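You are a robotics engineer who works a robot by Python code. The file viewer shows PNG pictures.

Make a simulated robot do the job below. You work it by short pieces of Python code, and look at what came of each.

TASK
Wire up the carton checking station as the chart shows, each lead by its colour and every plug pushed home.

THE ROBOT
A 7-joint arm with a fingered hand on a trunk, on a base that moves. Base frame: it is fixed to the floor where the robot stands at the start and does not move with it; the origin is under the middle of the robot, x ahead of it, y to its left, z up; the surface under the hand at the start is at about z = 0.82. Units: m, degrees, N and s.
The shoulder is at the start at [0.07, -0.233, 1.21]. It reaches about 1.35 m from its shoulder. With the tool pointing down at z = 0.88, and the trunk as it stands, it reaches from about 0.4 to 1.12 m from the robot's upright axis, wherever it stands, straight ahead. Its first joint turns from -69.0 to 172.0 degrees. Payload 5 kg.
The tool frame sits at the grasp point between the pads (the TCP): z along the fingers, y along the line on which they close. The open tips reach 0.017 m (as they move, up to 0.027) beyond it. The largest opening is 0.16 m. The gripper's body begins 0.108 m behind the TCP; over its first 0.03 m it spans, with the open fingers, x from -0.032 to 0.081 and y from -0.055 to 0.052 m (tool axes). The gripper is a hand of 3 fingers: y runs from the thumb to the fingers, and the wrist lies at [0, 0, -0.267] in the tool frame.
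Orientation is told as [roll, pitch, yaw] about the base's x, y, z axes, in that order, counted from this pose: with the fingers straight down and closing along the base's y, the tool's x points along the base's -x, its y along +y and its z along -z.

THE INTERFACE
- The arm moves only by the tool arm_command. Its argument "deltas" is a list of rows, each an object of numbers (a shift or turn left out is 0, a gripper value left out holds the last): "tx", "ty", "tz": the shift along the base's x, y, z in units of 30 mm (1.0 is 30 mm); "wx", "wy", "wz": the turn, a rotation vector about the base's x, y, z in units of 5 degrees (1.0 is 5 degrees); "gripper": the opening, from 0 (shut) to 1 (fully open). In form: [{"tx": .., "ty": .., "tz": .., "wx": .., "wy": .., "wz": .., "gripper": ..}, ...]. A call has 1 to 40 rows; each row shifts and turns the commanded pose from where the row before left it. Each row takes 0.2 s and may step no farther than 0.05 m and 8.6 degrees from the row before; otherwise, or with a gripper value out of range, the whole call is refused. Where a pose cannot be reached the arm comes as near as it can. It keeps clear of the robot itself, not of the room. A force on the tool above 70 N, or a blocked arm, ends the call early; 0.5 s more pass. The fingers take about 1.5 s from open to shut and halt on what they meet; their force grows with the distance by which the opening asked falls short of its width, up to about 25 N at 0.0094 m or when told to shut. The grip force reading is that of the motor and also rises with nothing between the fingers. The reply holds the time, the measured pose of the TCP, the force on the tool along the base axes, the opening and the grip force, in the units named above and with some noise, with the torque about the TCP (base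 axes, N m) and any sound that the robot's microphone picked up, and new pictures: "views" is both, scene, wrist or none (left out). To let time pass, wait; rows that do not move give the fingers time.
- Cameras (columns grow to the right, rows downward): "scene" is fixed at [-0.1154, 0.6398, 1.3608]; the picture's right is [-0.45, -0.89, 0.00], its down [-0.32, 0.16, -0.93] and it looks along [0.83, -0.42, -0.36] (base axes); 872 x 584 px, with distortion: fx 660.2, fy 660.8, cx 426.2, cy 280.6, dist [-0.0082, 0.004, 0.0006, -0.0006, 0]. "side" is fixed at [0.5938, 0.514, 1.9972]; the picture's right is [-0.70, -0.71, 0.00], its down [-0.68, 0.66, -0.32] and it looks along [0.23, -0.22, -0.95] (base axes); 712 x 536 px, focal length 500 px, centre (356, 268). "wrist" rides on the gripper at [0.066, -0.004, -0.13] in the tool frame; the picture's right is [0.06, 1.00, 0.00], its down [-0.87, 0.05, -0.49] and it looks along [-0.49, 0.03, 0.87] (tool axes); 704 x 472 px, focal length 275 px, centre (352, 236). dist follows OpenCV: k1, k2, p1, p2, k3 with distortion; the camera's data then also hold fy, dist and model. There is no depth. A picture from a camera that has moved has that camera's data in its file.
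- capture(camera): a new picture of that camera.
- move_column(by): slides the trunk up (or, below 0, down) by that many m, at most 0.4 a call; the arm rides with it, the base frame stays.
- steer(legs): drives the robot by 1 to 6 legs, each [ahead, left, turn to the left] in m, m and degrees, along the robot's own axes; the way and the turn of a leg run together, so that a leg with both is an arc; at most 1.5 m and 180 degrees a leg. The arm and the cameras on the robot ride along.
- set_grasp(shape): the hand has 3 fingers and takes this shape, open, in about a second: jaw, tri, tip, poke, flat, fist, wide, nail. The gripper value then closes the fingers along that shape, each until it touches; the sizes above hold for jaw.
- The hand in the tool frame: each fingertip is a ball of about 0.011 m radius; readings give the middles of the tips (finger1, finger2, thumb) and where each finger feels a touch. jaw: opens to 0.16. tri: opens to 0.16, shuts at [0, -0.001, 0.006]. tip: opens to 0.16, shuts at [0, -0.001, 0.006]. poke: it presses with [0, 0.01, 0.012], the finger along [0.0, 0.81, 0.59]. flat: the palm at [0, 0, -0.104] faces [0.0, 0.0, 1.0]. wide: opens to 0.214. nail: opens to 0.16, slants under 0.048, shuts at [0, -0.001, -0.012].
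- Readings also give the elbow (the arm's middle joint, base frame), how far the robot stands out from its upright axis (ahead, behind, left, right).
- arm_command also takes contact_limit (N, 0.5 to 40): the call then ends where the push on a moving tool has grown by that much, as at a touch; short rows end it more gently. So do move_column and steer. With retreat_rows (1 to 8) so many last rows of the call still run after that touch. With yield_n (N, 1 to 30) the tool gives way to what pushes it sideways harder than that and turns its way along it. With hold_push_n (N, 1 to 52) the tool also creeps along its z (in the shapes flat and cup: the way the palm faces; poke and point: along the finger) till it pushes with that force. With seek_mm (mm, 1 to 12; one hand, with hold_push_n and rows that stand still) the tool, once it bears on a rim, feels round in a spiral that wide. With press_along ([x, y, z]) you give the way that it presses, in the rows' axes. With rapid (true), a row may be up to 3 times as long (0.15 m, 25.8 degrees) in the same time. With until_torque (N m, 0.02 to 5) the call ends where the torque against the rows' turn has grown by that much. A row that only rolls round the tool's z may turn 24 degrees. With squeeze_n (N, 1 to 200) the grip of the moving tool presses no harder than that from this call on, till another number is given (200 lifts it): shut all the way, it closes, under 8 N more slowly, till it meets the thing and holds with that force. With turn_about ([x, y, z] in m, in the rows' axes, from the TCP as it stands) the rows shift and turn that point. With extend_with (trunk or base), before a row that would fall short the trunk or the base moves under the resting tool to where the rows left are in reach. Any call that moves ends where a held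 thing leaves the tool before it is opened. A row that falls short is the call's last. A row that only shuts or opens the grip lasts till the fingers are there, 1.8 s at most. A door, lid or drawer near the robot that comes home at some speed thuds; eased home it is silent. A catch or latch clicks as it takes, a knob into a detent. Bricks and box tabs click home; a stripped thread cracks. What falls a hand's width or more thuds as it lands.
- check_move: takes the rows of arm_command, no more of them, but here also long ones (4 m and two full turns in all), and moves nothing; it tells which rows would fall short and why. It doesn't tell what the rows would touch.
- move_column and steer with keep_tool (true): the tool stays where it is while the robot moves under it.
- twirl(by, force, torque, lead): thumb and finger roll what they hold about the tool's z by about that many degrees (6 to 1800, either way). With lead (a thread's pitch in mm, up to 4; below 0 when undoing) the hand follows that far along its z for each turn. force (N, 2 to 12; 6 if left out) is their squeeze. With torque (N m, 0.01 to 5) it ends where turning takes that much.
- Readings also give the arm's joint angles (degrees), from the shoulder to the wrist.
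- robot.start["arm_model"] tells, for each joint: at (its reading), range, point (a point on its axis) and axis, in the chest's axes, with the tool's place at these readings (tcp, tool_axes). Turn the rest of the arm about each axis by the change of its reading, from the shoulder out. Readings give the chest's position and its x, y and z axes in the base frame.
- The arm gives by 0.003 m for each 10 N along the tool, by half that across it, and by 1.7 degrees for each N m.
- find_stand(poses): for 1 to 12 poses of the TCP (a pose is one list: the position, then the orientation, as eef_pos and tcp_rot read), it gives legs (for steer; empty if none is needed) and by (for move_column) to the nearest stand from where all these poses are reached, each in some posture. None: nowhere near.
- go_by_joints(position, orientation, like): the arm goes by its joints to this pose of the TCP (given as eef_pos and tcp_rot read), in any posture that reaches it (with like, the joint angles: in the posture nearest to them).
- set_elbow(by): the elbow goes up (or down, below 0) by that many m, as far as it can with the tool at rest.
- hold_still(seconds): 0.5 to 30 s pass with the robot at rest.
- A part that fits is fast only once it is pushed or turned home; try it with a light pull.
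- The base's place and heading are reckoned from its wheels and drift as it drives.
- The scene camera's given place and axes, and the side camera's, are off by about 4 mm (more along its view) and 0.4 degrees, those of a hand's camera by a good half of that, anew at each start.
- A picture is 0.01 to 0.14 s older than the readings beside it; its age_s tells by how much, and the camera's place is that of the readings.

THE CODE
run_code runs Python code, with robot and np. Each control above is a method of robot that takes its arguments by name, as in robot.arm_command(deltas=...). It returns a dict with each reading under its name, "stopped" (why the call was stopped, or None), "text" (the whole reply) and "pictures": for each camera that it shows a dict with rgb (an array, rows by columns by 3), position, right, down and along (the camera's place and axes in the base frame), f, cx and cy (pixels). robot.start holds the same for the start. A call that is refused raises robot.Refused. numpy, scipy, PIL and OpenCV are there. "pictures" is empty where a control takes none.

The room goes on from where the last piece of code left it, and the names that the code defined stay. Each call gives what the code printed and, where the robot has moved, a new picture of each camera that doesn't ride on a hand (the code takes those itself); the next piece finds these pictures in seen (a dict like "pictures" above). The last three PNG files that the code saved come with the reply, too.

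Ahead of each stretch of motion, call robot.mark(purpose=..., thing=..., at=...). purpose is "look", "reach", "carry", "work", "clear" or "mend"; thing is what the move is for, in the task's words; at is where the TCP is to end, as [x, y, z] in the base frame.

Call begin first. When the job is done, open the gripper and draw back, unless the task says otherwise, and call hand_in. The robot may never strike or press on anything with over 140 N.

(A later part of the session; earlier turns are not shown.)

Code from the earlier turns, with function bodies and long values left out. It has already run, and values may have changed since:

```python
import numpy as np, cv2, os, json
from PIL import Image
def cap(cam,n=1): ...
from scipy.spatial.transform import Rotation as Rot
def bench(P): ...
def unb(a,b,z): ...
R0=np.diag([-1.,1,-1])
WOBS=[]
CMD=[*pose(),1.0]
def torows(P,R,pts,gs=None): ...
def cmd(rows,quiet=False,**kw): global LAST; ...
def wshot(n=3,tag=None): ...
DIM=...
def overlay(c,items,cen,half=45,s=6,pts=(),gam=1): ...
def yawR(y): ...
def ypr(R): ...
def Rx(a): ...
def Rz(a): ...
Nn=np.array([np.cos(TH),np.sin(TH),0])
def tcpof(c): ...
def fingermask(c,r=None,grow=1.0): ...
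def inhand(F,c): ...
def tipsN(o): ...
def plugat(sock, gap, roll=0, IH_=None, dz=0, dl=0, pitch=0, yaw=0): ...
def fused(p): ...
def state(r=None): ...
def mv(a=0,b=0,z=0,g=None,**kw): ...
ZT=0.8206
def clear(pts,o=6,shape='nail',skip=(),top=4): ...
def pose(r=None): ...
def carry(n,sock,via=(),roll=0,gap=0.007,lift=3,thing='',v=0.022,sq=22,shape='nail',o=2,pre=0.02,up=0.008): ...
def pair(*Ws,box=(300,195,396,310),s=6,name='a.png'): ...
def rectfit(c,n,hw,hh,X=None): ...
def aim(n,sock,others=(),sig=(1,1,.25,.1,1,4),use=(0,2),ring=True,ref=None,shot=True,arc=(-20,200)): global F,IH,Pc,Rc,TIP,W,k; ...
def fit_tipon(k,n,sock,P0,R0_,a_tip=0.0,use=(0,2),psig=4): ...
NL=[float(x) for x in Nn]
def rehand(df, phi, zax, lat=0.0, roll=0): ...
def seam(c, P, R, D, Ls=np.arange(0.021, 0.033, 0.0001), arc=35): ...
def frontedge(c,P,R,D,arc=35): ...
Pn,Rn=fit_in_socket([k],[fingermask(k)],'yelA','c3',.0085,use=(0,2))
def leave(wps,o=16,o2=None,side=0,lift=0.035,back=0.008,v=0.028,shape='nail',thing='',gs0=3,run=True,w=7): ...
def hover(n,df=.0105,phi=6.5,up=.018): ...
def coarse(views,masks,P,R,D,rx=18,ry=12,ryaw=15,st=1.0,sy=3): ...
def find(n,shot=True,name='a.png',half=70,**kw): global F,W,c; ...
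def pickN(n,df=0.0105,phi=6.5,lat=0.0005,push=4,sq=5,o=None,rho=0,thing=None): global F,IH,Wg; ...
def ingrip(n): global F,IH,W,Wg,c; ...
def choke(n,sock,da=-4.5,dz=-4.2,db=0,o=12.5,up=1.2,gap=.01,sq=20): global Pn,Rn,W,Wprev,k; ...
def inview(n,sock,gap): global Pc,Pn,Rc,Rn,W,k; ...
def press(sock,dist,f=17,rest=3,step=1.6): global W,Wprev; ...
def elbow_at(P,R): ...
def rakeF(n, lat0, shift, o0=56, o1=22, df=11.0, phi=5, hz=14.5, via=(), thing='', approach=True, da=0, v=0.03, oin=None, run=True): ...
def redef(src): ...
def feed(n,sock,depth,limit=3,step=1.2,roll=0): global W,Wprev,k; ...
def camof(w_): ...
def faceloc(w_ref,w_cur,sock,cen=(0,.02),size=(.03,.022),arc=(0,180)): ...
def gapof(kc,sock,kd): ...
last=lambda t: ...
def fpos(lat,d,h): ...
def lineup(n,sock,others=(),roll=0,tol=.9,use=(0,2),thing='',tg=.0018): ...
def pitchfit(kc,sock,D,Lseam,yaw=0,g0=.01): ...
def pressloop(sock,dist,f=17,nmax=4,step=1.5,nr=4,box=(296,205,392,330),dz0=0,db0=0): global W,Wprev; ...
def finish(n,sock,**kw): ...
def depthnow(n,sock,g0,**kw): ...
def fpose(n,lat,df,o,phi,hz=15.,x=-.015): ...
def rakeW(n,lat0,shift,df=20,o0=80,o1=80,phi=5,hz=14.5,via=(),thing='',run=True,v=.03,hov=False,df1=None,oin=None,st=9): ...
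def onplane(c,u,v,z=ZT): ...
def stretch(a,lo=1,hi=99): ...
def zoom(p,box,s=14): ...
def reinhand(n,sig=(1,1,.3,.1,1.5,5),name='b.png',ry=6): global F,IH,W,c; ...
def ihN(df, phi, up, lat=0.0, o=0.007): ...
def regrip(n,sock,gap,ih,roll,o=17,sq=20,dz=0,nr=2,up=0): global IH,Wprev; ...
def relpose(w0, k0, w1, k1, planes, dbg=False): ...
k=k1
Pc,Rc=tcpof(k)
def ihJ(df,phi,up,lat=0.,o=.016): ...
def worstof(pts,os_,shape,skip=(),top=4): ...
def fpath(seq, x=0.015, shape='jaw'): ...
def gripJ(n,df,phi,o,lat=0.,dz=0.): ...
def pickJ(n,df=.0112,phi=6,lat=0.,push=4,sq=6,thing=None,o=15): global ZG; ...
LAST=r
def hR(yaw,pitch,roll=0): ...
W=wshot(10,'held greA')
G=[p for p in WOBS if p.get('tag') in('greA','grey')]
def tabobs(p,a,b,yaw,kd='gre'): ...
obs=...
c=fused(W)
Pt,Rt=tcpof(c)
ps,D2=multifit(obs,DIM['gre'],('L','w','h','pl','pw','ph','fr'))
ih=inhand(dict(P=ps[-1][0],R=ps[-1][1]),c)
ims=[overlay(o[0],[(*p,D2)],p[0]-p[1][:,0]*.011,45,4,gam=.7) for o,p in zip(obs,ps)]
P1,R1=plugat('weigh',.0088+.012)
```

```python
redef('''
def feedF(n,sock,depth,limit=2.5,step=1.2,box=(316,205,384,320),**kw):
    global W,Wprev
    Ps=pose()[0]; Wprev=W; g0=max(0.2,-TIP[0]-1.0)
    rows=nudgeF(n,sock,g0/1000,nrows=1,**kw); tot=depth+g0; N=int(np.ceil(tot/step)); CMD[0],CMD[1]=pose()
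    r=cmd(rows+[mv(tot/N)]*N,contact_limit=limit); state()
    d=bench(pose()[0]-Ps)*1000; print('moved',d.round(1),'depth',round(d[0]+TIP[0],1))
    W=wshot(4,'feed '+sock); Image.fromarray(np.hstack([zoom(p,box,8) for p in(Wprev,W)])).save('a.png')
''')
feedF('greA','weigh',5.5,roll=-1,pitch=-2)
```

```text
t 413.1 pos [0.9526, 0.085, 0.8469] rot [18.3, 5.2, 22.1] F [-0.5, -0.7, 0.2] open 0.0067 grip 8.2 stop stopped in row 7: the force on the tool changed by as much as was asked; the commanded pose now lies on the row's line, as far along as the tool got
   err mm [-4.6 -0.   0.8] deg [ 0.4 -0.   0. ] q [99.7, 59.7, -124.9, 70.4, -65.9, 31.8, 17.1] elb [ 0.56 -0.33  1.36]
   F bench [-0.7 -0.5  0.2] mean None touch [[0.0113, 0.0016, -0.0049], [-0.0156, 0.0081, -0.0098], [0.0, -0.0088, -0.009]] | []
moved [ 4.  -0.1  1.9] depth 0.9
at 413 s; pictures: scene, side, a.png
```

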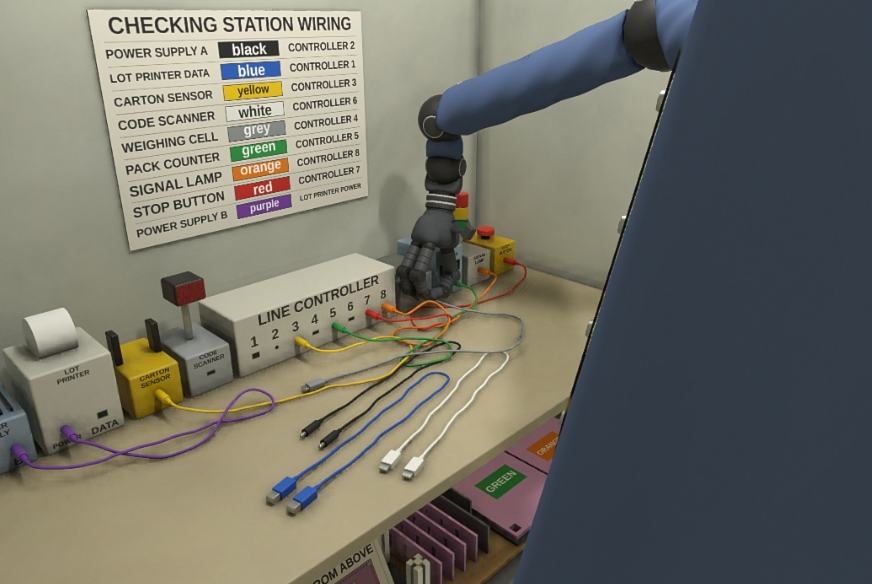

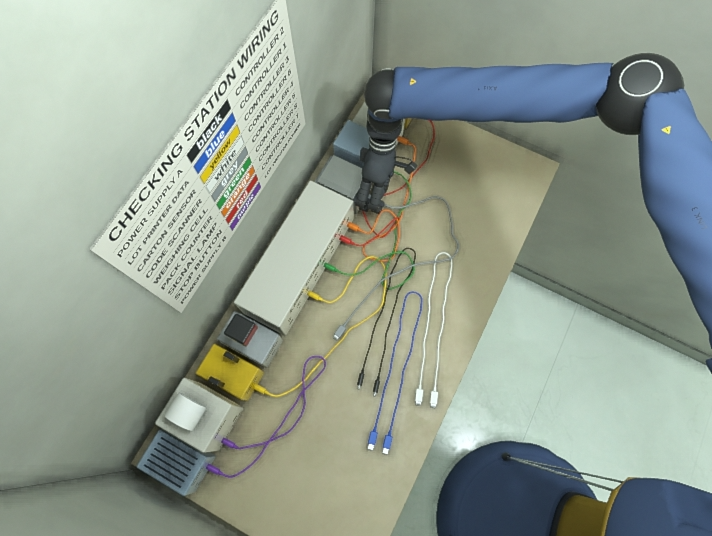

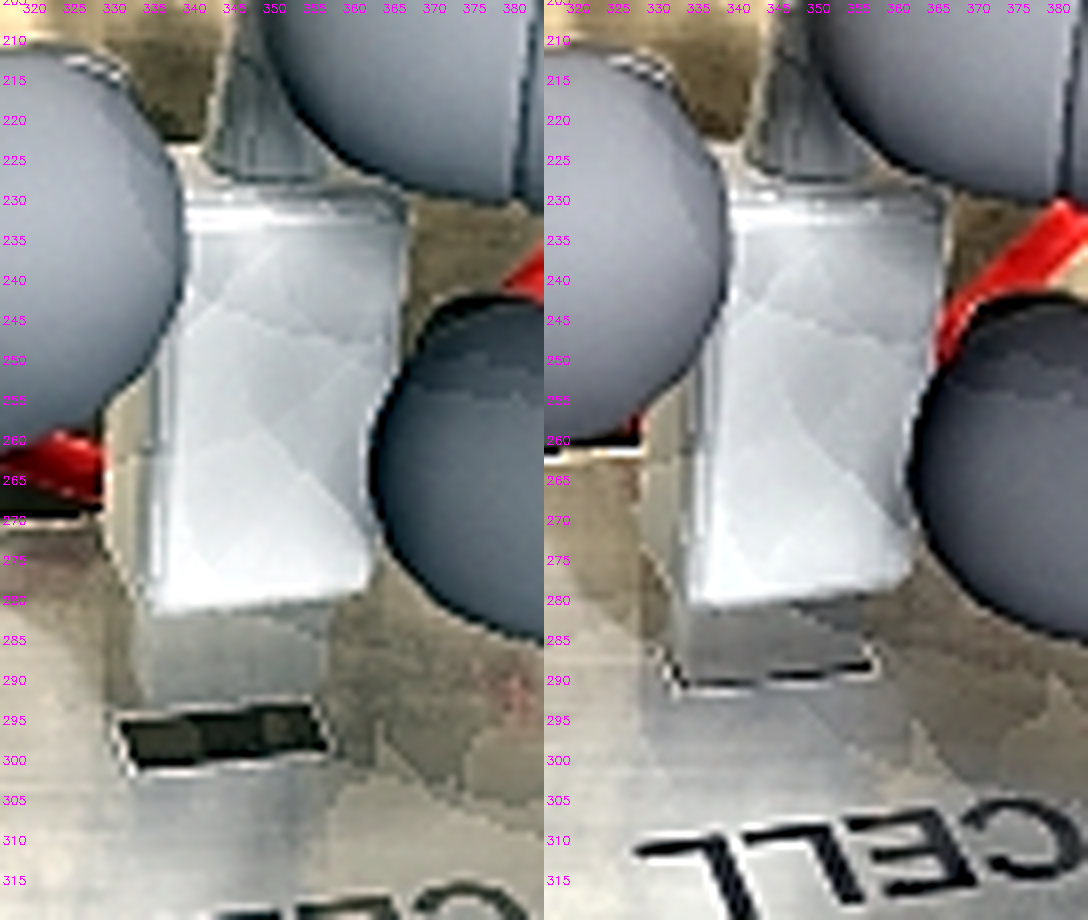

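```python
Ps=pose()[0]; Wprev=W; CMD[0],CMD[1]=pose()
r=cmd([mv(1.5),mv(1.5),mv(1.5)],hold_push_n=7,press_along=NL); state(); print('moved',(bench(pose()[0]-Ps)*1000).round(1),r['fingertips'])
W=wshot(4,'feed weigh'); Image.fromarray(np.hstack([zoom(p,(316,205,384,320),8) for p in(Wprev,W)])).save('a.png')
```

```text
t 414.1 pos [0.9562, 0.0858, 0.8454] rot [18.3, 5.2, 22.1] F [-7.3, -3.4, 1.3] open 0.0068 grip 8.1 stop None
   err mm [-0.8 -0.3 -1.5] deg [0. 0. 0.] q [99.4, 59.1, -124.9, 69.5, -65.9, 32.3, 16.8] elb [ 0.56 -0.33  1.36]
   F bench [-8.  -1.   1.3] mean None touch [[0.0112, 0.0014, -0.0039], [-0.0154, 0.0074, -0.0104], [-0.0003, -0.0086, -0.0089]] | []
moved [ 3.7 -0.3 -1.5] [[0.0159, 0.0078, -0.0121], [-0.0149, 0.0158, -0.0116], [0.0, -0.0176, -0.0142]]
at 414 s; pictures: scene, side, a.png
```

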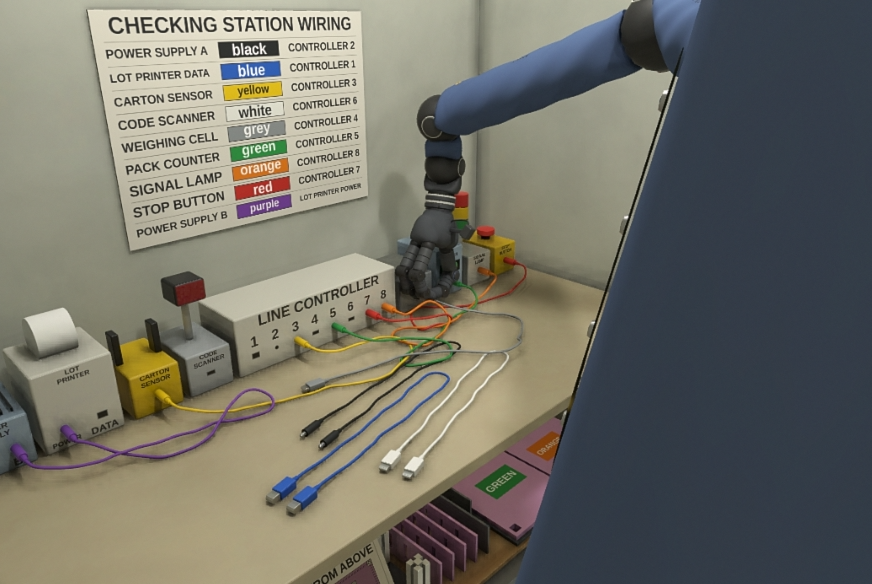

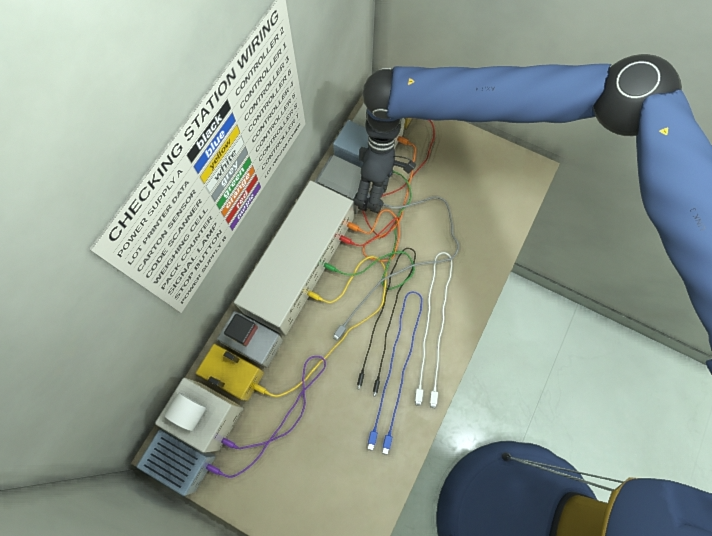

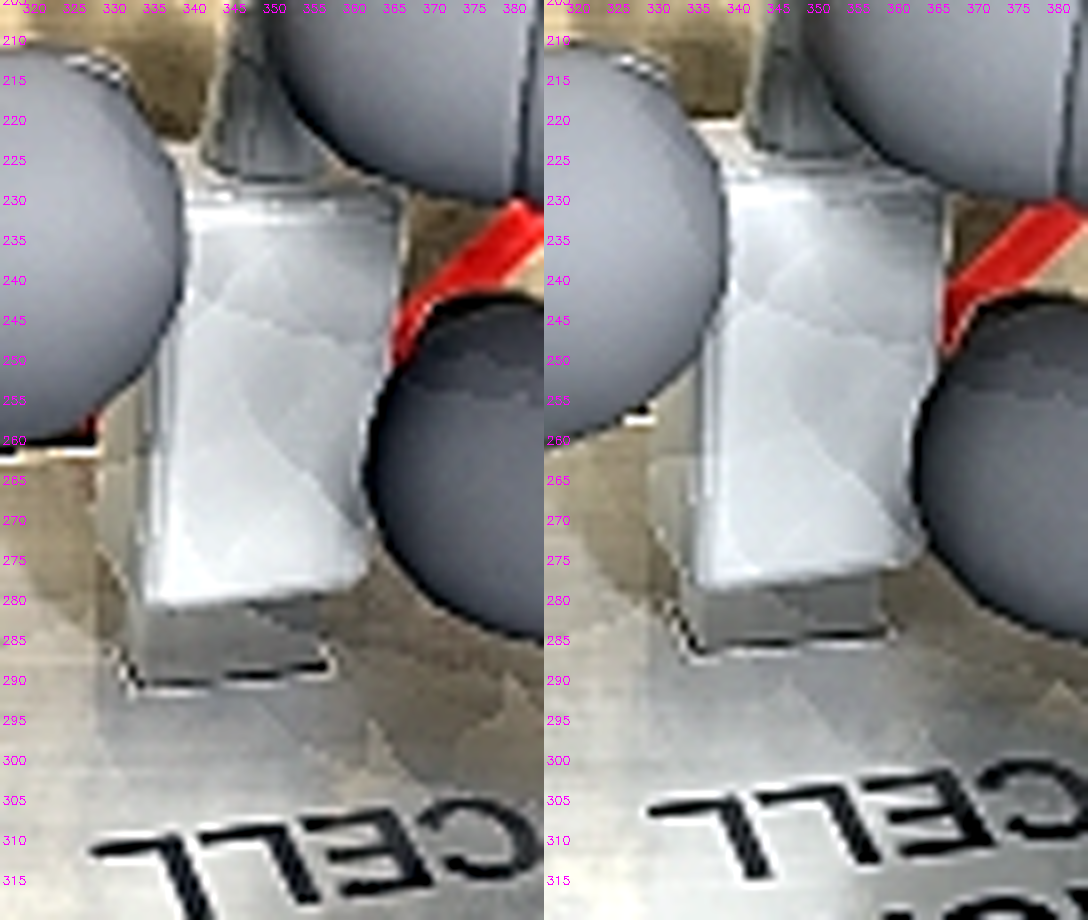

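```python
redef('''
def inviewF(n,sock,gap,ref=None,shot=True,name='a.png',cen=(0,.022),size=(.04,.02),roll=0):
    # camera from the lettering on the face; plug held to the slot, with free gap, yaw, pitch and roll
    global W,k,F,Pc,Rc,Pn,Rn,GAP
    if shot: W=wshot(5,'in '+sock)
    k,mt=faceloc(ref or last('aim '+sock),W,sock,cen=cen,size=size); D=DIM[n[:3]]; m=fingermask(k)
    sg=np.array([.004,.0004,.0003,4,5,3.]); x=np.zeros(6)
    def un(x):
        v=x*sg; R=yawR(v[3])@Ry(v[4])@Rx(roll+v[5]); return SOCK[sock]+Tt*v[1]+Zz*v[2]-R[:,0]*(gap+v[0]),R
    for rg in(4,3,2,1.5,1.5):
        E=edgepts(k,*un(x),D,rg,m,use=(0,2))
        def f(x):
            r=edgeres(k,*un(x),D,E); s=0.35*rg/1.5; return np.r_[np.sign(r)*np.sqrt(np.log1p((r/s)**2))*s/0.6,x]
        so=least_squares(f,x); x=so.x
    sd=np.sqrt(np.diag(np.linalg.inv(so.jac.T@so.jac)))*sg; v=x*sg; Pn,Rn=un(x); GAP=gap+v[0]; F=dict(P=Pn,R=Rn); Pc,Rc=tcpof(k)
    print('match %.2f gap %.1f(%.1f) yaw %.1f(%.1f) pitch(nose down+) %.1f(%.1f) roll %.1f(%.1f) off %.1f %.1f'%(mt,GAP*1e3,sd[0]*1e3,v[3],sd[3],v[4],sd[4],roll+v[5],sd[5],v[1]*1e3,v[2]*1e3),len(E),'tips',tipsrel(Pn,Rn,c=k).tolist())
    showF(n,sock,name)
''')
inviewF('greA','weigh',.005,shot=False)
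```

```text
match 0.93 gap 6.3(0.5) yaw 1.9(1.1) pitch(nose down+) -0.0(2.9) roll -0.2(2.1) off -0.4 0.0 54 tips [[-41.6, 4.9, 12.3], [-11.1, 13.9, 11.6], [-25.3, -19.2, 4.8]]
at 414 s; pictures: a.png
```

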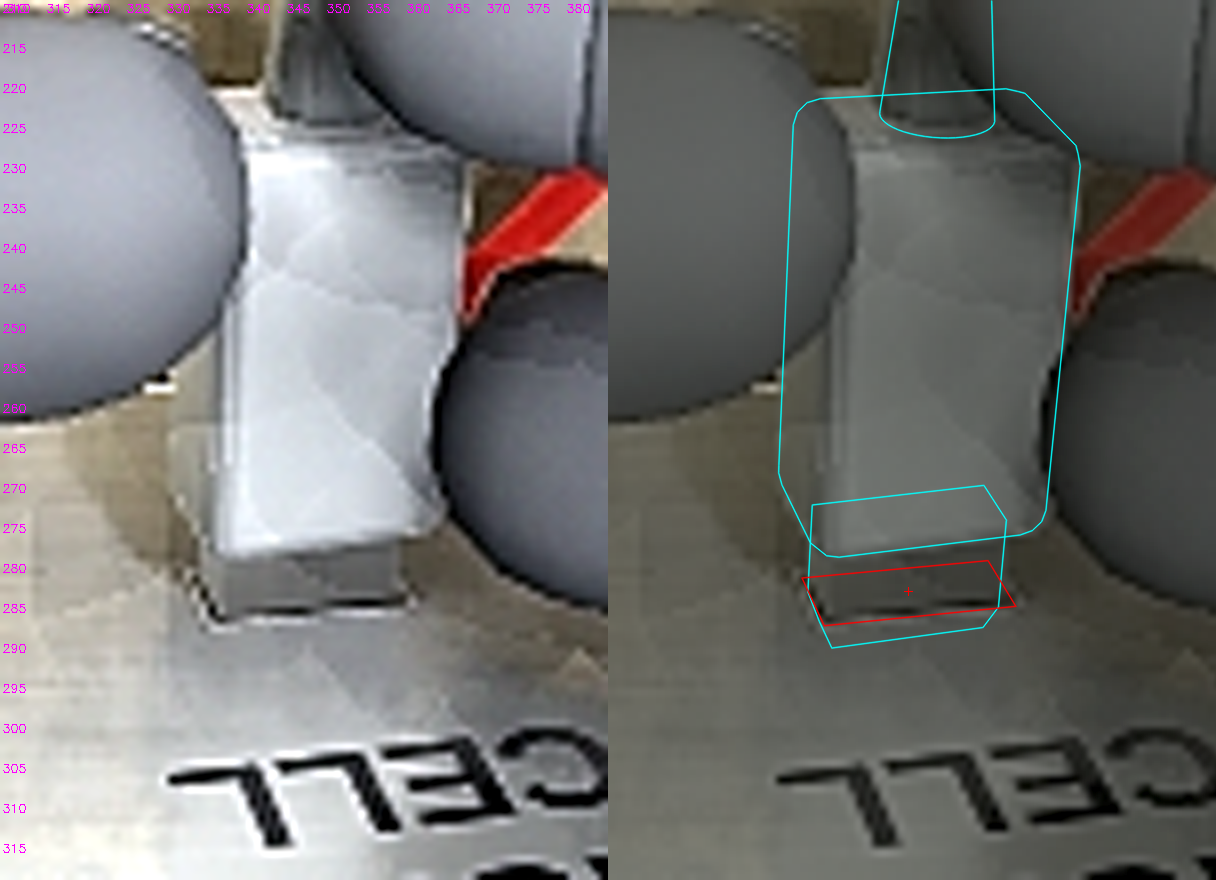

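```python
t2=np.array([-.0154,.0076,-.0104]); tt=np.array([-.0002,-.0086,-.0090])
X2=Pc+Rc@t2; Xt=Pc+Rc@tt; ax=(X2-Xt)/np.linalg.norm(X2-Xt); print(bench(ax).round(2))
Fv=np.array(LAST['wrist_force'],float); Pst=Pc+Nn*.0016; CMD[0],CMD[1]=Pst,Rc
pts=[(Pc,Rc),(Pc,Rc)]
for an in(5,11,17,22,24):
    Q=Rot.from_rotvec(-ax*np.radians(an)).as_matrix(); pts.append((X2+Q@(Pc-X2),Q@Rc))
Pe,Re=pts[-1]; print('end tips',((tipsN(.012)@Re.T+Pe-Pn)@Rn*1000).round(1).tolist(),'hand',ypr(Re@R0.T).round(1),clear([pts[-1]],o=12))
rows=torows(Pst,Rc,pts); rows[0]['gripper']=11.5/160
robot.mark(purpose='mend',thing='level the pinch on the grey plug',at=Pe.tolist())
Wprev=W; r=cmd(rows[:2]); state(); print(r['fingertips'])
W=wshot(3,'walk'); Image.fromarray(np.hstack([zoom(p,(310,195,390,320),7) for p in(Wprev,W)])).save('a.png')
```

```text
[0.65 0.72 0.22]
end tips [[-40.5, 17.0, 4.2], [-11.1, 15.9, 10.2], [-27.1, -18.5, 6.7]] hand [ -0.2 -11.7   2. ] {'weigh': (7.2, 'f2.0.00'), 'ctl': (12.7, 'f2.1.50'), 'table': (23.6, 'f1.0.00'), 'count': (24.0, 'th.1.17')}
t 415.7 pos [0.9568, 0.0847, 0.846] rot [18.3, 5.1, 22.2] F [0.1, 1.9, 0.8] open 0.0121 grip 0.2 stop None
   err mm [-0.5  1.7 -2.5] deg [ 0.1 -0.1  0.1] q [99.4, 59.2, -124.9, 69.5, -65.9, 32.2, 16.7] elb [ 0.56 -0.33  1.36]
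   F bench [0.7 1.8 0.8] mean None touch [None, [-0.0152, 0.0086, -0.0101], [-0.0012, -0.0084, -0.0087]] | []
[[0.0155, 0.016, -0.0121], [-0.015, 0.0165, -0.0109], [0.0004, -0.0176, -0.0132]]
at 416 s; pictures: scene, side, a.png
```

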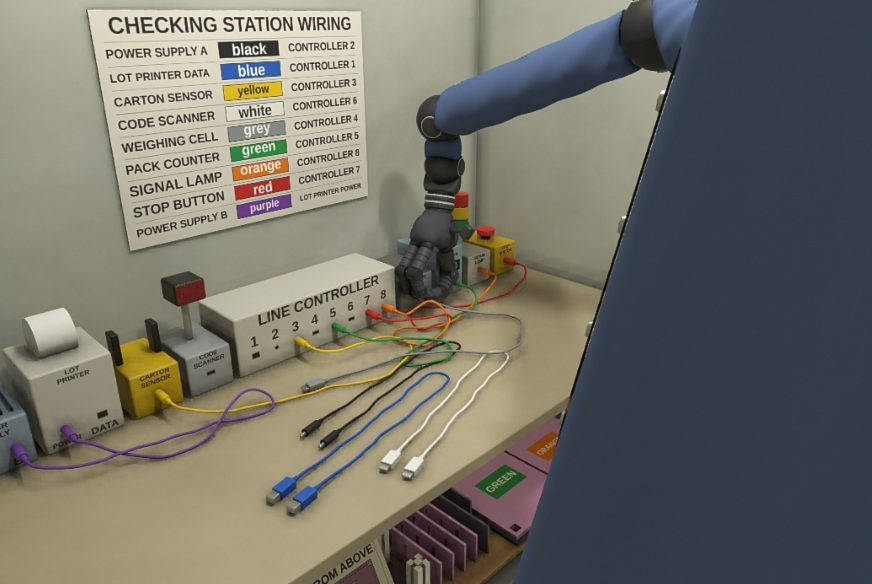

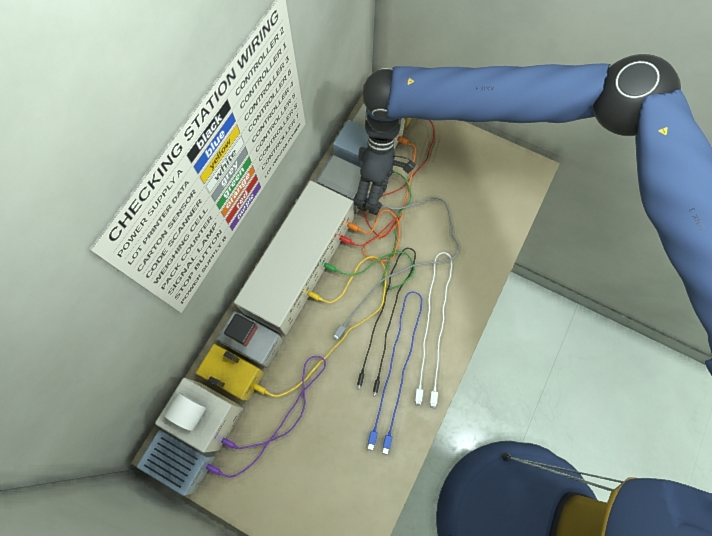

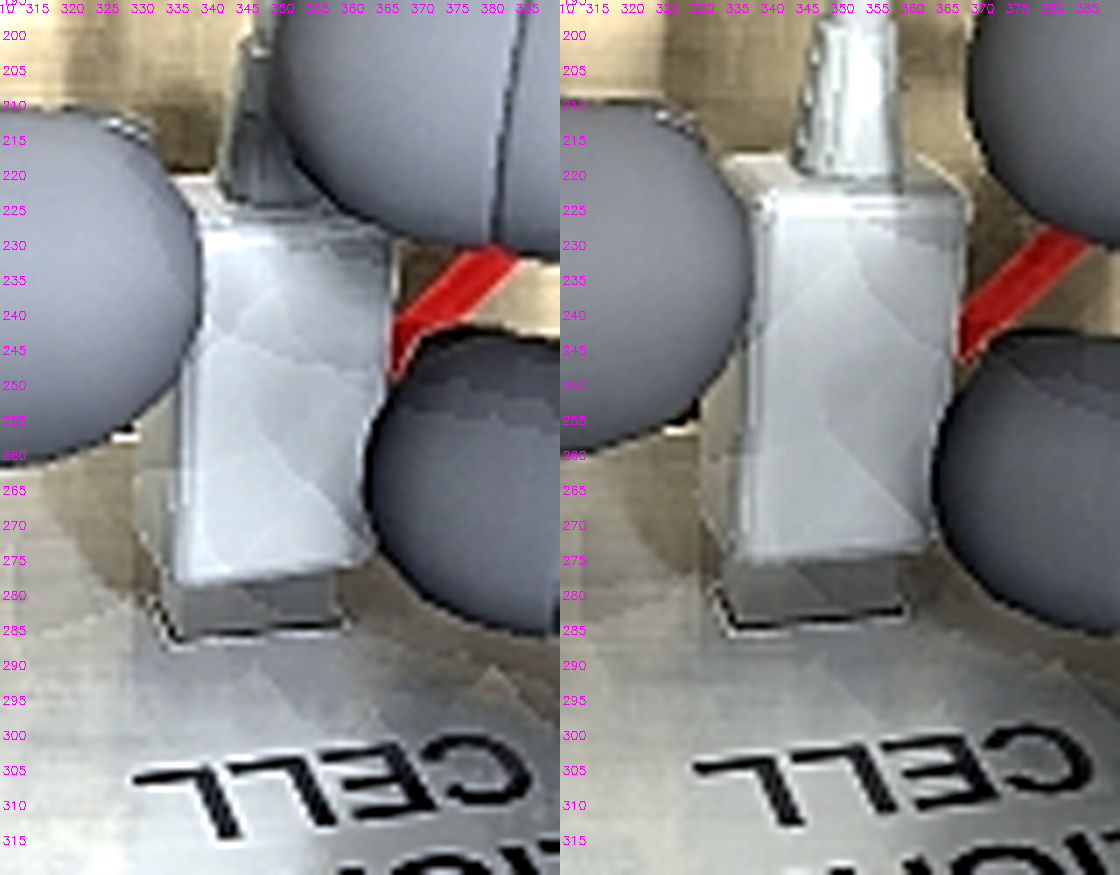

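```python
import inspect
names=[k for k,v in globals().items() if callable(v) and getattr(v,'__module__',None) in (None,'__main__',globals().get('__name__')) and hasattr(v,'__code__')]
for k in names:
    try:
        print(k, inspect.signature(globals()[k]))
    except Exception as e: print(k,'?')
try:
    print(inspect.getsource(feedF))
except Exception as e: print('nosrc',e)
print(rows)
```

```text
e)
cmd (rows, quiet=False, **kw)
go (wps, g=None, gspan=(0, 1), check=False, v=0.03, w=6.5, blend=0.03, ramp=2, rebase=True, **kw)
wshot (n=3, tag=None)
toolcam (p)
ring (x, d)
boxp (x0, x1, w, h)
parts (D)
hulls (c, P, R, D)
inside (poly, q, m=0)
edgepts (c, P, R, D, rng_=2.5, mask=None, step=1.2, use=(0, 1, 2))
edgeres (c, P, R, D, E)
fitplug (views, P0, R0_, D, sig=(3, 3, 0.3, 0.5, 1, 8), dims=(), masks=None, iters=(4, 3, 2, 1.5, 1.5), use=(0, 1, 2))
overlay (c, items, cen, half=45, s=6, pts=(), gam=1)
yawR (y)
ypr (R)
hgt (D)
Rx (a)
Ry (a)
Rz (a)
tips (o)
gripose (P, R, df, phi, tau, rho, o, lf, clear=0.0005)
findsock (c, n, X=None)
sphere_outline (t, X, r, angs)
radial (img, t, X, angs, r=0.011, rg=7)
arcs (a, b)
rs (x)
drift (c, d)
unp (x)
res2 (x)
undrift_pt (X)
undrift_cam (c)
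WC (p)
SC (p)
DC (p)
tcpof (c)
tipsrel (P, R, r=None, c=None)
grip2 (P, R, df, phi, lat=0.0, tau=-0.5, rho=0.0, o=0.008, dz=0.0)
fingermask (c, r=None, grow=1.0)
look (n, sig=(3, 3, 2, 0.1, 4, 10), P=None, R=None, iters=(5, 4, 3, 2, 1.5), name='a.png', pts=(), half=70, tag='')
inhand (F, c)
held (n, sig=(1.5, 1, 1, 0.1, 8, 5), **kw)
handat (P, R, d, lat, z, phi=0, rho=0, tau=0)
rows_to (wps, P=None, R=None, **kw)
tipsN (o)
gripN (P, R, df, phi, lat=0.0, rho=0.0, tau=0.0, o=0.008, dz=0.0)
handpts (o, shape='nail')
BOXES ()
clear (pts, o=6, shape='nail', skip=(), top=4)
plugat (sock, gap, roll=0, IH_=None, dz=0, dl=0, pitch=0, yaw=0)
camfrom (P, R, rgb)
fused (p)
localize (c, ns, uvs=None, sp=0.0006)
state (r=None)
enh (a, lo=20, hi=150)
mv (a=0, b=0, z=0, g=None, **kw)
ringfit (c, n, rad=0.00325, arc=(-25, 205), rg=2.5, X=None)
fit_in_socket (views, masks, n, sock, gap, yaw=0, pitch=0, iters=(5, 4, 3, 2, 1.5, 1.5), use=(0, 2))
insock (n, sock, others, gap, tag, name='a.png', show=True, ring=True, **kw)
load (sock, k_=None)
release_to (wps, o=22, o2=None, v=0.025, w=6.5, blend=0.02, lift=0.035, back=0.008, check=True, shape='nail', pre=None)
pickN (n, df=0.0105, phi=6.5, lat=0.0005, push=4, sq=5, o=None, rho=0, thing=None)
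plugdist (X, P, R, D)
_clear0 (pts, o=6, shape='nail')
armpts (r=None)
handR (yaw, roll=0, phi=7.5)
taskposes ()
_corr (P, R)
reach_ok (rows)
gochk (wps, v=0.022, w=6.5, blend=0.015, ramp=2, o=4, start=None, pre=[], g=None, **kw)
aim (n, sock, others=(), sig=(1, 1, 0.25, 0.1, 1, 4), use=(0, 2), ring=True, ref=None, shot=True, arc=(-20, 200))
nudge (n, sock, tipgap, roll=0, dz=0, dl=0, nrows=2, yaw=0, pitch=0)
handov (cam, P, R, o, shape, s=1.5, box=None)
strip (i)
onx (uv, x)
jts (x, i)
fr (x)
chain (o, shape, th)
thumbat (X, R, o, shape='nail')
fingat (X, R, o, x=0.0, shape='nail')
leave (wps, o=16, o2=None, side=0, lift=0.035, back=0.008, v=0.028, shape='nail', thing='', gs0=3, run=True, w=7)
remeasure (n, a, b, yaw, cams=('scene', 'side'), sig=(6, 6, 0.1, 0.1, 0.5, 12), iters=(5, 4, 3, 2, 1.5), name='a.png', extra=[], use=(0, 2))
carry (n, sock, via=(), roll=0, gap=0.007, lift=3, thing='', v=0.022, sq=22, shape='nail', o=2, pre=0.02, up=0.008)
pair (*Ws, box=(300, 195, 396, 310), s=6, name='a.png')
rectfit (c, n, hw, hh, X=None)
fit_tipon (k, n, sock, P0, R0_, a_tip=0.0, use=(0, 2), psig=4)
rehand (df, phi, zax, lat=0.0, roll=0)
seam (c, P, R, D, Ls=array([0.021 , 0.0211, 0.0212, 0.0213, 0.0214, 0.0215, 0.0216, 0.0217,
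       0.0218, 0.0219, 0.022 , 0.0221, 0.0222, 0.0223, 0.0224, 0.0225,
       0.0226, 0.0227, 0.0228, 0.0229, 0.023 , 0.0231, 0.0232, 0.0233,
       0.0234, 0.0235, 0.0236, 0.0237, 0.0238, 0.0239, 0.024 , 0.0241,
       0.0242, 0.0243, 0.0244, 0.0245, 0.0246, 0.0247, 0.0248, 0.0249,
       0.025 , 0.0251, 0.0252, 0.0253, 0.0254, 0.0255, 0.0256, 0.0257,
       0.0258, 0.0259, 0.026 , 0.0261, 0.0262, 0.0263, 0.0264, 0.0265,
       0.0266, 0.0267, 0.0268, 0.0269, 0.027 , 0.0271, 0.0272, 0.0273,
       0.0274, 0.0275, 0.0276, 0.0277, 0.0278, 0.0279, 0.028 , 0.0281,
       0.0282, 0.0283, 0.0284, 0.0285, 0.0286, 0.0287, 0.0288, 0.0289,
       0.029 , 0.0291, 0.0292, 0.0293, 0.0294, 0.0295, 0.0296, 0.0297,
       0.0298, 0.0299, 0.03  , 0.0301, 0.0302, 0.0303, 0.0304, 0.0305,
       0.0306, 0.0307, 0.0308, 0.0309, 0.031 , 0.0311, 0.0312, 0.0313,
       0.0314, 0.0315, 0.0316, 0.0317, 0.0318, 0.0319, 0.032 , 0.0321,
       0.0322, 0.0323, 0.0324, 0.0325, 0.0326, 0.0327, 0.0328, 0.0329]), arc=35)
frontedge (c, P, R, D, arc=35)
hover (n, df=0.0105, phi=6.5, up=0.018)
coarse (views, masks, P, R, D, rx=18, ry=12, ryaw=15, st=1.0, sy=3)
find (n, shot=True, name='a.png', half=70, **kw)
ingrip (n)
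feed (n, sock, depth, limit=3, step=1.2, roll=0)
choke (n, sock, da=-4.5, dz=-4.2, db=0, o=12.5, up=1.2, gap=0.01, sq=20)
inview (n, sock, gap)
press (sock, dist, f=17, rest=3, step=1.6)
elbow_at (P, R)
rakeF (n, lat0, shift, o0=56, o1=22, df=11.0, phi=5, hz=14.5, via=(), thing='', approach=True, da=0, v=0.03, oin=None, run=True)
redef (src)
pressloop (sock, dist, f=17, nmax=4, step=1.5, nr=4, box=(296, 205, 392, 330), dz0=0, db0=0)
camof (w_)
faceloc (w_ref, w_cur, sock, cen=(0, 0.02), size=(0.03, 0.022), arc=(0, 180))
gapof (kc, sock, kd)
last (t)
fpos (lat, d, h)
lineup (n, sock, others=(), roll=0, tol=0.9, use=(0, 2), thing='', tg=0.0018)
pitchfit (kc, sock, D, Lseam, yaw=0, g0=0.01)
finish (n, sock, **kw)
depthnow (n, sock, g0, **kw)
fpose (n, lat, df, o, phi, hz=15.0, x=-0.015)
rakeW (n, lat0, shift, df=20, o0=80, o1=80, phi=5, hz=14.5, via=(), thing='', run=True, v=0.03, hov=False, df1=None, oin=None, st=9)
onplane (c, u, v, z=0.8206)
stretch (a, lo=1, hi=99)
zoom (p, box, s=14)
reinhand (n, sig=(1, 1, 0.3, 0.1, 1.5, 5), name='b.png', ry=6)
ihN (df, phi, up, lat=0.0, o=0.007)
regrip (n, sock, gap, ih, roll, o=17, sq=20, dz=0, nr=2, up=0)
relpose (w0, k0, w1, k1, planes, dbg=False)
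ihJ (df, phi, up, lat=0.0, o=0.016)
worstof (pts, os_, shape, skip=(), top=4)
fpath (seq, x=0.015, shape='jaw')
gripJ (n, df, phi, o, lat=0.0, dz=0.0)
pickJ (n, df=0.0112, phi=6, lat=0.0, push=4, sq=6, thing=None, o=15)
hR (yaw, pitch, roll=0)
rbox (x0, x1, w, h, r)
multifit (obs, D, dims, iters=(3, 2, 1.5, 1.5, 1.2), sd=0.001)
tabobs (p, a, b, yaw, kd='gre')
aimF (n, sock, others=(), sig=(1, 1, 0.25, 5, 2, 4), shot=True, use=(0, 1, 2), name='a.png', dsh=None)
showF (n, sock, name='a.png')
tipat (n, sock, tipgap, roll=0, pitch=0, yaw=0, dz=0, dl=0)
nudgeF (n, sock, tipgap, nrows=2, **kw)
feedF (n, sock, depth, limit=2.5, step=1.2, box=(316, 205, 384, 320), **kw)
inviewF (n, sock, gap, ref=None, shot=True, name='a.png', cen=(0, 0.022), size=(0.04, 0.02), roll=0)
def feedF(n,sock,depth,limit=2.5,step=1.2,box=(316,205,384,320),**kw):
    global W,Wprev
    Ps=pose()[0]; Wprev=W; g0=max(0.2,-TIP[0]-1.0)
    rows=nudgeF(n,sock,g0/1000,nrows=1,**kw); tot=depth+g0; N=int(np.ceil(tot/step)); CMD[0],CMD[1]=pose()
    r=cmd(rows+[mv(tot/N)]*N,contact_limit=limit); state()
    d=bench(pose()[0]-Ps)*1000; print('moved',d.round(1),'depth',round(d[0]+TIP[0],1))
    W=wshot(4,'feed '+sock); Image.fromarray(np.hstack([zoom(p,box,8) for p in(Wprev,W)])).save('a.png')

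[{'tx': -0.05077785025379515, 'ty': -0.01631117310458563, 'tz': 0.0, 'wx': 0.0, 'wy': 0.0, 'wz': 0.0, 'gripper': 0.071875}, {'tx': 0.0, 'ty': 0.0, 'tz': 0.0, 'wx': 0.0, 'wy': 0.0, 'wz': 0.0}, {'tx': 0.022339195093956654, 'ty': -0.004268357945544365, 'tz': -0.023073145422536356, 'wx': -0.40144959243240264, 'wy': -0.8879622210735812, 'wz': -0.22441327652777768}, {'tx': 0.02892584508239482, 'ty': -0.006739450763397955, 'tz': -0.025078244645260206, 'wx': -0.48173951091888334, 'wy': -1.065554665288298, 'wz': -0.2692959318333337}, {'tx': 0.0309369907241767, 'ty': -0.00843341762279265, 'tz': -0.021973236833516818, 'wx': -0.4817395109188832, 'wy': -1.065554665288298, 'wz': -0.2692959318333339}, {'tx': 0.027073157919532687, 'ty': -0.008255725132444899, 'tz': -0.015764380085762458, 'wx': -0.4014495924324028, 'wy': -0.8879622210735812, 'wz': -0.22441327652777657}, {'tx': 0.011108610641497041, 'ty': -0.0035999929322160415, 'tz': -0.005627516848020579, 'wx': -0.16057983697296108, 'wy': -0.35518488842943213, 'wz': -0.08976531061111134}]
at 416 s; pictures: none, as the robot has not moved
```

```python
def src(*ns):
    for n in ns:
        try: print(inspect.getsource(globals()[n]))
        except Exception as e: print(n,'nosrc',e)
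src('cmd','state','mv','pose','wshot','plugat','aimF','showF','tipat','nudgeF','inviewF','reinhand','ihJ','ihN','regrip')
```

```text
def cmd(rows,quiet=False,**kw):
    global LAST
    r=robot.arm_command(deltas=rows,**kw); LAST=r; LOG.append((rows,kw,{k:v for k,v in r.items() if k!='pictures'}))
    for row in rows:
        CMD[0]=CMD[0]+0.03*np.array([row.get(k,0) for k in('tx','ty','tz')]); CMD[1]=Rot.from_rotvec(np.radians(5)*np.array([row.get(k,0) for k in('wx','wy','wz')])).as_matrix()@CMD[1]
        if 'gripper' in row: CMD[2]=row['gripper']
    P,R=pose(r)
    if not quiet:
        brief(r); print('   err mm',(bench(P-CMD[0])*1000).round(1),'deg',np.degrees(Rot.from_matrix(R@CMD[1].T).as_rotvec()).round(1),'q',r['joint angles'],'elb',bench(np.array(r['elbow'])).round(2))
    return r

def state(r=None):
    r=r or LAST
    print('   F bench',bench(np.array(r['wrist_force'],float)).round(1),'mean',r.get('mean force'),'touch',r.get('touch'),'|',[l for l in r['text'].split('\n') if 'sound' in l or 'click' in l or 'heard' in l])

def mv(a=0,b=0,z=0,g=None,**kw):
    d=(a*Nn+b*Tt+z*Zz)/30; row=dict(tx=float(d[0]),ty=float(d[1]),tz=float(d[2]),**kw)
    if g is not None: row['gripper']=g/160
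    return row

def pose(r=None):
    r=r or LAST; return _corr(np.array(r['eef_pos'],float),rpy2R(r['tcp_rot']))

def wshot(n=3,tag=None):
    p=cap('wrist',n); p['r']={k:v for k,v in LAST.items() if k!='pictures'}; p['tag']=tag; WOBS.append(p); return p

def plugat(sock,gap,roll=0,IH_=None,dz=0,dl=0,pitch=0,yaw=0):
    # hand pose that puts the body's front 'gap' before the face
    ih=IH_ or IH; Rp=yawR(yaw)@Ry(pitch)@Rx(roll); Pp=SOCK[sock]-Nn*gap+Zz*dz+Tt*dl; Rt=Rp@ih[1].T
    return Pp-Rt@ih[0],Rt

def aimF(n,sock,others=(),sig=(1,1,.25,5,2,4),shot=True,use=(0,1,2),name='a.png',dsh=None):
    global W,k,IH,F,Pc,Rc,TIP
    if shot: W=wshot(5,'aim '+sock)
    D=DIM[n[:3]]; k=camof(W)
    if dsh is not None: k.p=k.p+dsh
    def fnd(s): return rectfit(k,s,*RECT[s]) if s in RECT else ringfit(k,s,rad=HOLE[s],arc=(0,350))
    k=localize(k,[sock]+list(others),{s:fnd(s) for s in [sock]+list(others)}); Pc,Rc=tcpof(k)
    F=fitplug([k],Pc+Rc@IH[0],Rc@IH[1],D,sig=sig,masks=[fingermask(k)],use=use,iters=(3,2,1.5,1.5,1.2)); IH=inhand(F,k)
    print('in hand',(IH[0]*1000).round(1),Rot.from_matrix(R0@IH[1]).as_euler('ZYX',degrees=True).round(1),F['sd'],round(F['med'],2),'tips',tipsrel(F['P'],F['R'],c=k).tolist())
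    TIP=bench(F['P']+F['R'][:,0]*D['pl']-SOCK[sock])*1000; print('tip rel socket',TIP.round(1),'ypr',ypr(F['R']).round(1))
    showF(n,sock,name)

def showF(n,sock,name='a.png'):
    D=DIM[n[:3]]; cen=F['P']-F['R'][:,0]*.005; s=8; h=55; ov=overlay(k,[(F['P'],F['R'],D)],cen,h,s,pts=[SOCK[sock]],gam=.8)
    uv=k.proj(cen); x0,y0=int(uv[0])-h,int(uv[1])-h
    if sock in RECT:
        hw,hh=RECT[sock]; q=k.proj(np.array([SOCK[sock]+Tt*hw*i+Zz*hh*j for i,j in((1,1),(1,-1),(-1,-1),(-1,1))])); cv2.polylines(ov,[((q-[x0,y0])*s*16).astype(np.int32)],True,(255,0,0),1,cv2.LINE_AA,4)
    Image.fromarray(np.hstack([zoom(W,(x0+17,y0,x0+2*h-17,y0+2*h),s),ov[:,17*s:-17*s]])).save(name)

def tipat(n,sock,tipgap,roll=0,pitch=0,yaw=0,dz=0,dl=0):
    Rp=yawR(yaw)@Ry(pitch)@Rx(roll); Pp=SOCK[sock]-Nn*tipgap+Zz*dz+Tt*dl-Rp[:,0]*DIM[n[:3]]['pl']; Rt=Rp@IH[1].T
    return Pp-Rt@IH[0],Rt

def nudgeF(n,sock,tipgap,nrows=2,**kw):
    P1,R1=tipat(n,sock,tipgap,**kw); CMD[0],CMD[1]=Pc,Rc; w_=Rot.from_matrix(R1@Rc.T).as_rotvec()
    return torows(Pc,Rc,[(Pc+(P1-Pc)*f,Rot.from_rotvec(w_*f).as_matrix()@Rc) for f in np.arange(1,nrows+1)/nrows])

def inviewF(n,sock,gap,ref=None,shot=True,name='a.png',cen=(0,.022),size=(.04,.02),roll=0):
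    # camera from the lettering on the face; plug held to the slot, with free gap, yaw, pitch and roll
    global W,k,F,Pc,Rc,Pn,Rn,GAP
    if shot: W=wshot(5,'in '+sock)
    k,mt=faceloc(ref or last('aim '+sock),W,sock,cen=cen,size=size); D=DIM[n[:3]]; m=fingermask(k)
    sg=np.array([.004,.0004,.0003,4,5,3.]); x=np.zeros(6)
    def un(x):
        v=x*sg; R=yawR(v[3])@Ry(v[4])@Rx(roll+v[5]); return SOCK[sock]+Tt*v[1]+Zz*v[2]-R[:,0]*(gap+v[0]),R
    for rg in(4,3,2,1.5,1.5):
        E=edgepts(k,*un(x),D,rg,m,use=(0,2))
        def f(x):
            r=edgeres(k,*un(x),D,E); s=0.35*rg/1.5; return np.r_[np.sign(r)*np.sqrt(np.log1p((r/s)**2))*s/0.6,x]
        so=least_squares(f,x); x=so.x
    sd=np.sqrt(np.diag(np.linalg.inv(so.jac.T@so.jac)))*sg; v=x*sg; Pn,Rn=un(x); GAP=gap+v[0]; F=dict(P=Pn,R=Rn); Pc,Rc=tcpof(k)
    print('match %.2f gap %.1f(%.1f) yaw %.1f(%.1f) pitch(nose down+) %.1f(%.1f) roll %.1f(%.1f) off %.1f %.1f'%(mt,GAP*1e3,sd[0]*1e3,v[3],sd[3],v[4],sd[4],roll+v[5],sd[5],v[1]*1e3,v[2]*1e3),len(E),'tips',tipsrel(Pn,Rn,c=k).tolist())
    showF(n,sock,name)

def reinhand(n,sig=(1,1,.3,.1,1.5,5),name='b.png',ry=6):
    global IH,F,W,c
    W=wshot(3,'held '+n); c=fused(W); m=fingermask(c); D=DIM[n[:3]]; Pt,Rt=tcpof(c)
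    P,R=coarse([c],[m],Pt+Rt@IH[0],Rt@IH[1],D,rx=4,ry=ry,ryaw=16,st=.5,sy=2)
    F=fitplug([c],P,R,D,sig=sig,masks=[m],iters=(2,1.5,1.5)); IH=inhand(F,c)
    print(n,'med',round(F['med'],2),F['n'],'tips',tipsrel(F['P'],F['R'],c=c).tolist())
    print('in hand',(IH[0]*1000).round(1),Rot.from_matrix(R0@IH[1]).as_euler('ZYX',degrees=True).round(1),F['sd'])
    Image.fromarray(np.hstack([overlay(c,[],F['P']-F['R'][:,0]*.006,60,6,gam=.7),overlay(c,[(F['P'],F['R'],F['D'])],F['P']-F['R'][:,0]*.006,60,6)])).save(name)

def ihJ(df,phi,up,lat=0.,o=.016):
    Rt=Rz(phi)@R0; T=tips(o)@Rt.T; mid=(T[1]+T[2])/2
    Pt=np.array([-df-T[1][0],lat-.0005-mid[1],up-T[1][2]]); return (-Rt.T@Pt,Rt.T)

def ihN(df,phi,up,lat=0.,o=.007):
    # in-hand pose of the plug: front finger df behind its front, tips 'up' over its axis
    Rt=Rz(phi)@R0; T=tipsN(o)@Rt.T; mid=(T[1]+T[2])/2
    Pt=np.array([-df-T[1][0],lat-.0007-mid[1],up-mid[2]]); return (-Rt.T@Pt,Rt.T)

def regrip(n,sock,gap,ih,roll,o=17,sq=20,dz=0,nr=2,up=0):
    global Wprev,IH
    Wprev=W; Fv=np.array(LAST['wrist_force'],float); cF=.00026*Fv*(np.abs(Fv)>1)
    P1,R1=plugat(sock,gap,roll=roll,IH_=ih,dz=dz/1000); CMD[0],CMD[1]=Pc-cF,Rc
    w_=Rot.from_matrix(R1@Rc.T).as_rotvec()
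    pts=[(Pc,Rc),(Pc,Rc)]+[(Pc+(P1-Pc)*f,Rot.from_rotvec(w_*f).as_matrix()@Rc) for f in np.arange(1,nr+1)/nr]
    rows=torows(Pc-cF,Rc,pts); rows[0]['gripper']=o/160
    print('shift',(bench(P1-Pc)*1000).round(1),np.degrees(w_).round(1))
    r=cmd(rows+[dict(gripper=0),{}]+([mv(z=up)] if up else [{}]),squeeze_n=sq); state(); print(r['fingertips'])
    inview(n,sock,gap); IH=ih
at 416 s; pictures: none, as the robot has not moved
```

```python
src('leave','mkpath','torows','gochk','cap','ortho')
W=wshot(5,'now')
Image.fromarray(np.asarray(W['rgb']).astype(np.uint8)).resize((1408,944),Image.LANCZOS).save('a.png')
Image.fromarray(zoom(W,(300,195,400,320),8)).save('b.png')
p=cap('side',3); Image.fromarray(np.asarray(p['rgb']).astype(np.uint8)).resize((1424,1072),Image.LANCZOS).save('c.png')
print(LAST['text'])
```

```text
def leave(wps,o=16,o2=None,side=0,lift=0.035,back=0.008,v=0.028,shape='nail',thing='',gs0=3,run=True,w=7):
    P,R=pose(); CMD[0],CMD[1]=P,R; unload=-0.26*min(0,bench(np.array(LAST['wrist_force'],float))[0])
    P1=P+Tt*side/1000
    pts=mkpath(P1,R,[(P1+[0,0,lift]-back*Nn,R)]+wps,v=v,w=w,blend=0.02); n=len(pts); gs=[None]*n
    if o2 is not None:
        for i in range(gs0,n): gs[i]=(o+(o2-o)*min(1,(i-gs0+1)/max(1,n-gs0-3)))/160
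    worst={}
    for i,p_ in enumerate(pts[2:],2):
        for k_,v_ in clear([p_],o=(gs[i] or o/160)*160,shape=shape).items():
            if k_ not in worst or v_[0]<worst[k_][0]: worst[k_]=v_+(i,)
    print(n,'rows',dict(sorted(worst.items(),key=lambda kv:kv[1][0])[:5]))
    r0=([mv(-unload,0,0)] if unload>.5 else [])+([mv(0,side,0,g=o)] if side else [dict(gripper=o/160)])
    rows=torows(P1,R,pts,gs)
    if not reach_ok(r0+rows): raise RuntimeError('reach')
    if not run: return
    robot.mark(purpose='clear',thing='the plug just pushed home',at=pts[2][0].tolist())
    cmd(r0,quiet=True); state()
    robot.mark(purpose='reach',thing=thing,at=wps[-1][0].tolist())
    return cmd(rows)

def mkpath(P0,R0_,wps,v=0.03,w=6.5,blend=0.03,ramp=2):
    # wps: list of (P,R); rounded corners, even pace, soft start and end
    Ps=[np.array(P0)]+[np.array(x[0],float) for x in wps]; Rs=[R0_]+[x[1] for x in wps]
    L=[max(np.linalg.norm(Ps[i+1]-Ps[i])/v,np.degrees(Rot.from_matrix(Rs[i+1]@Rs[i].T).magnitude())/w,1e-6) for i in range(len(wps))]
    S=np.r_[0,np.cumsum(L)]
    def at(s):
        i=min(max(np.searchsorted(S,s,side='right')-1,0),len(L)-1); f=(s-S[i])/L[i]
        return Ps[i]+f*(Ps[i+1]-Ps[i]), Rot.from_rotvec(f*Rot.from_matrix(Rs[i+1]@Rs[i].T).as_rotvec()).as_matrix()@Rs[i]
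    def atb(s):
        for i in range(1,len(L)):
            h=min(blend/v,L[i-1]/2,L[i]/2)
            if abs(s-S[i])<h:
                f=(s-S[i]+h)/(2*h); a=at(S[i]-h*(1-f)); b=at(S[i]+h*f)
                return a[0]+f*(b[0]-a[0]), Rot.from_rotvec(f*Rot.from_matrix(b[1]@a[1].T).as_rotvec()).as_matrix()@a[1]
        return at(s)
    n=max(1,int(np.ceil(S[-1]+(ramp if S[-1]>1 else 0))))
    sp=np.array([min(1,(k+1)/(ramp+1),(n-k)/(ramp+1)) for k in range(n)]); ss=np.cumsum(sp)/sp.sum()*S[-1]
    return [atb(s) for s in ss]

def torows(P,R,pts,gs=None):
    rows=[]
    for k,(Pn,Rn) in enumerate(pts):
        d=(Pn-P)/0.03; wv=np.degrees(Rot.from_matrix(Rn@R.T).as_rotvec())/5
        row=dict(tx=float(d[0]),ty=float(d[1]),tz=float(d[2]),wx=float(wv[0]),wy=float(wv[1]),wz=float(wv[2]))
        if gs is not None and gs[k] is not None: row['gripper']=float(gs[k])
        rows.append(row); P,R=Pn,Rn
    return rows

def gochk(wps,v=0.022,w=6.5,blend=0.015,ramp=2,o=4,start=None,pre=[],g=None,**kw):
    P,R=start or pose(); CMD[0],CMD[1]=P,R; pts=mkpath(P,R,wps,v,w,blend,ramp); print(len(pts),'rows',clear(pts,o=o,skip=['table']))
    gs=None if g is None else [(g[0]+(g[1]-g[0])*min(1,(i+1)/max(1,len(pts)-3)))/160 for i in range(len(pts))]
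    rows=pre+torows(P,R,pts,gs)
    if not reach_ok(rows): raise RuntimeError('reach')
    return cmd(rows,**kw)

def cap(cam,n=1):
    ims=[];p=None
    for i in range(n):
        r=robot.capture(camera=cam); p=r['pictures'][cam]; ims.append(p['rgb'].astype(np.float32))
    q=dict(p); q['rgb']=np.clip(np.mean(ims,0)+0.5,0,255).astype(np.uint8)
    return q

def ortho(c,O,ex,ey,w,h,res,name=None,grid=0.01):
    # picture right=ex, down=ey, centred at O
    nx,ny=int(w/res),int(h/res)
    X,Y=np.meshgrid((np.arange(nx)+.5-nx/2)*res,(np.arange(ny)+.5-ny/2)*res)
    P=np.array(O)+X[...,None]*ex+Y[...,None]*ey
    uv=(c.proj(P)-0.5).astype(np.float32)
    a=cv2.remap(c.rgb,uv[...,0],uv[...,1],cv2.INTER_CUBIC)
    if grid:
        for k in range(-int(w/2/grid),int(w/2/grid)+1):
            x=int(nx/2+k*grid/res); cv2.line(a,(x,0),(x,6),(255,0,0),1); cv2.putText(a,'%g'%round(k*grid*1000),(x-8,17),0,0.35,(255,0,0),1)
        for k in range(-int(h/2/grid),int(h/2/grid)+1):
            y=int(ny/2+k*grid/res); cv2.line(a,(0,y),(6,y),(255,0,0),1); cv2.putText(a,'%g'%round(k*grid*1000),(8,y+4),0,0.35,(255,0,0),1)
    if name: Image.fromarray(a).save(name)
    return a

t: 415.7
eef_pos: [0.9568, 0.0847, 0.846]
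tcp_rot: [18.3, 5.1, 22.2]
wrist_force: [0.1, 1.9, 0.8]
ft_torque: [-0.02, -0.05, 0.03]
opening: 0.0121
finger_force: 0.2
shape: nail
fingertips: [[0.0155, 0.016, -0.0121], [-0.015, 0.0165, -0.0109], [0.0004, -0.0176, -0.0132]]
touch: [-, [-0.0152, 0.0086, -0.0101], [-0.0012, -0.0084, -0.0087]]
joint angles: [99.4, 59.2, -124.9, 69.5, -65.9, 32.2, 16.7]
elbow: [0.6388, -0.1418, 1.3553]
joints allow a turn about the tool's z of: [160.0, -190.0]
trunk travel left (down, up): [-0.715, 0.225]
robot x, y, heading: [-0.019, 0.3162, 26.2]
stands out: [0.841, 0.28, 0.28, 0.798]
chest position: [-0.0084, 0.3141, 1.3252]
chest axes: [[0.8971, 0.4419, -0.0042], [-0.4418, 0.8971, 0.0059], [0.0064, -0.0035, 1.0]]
at 416 s; pictures: a.png, b.png, c.png
```

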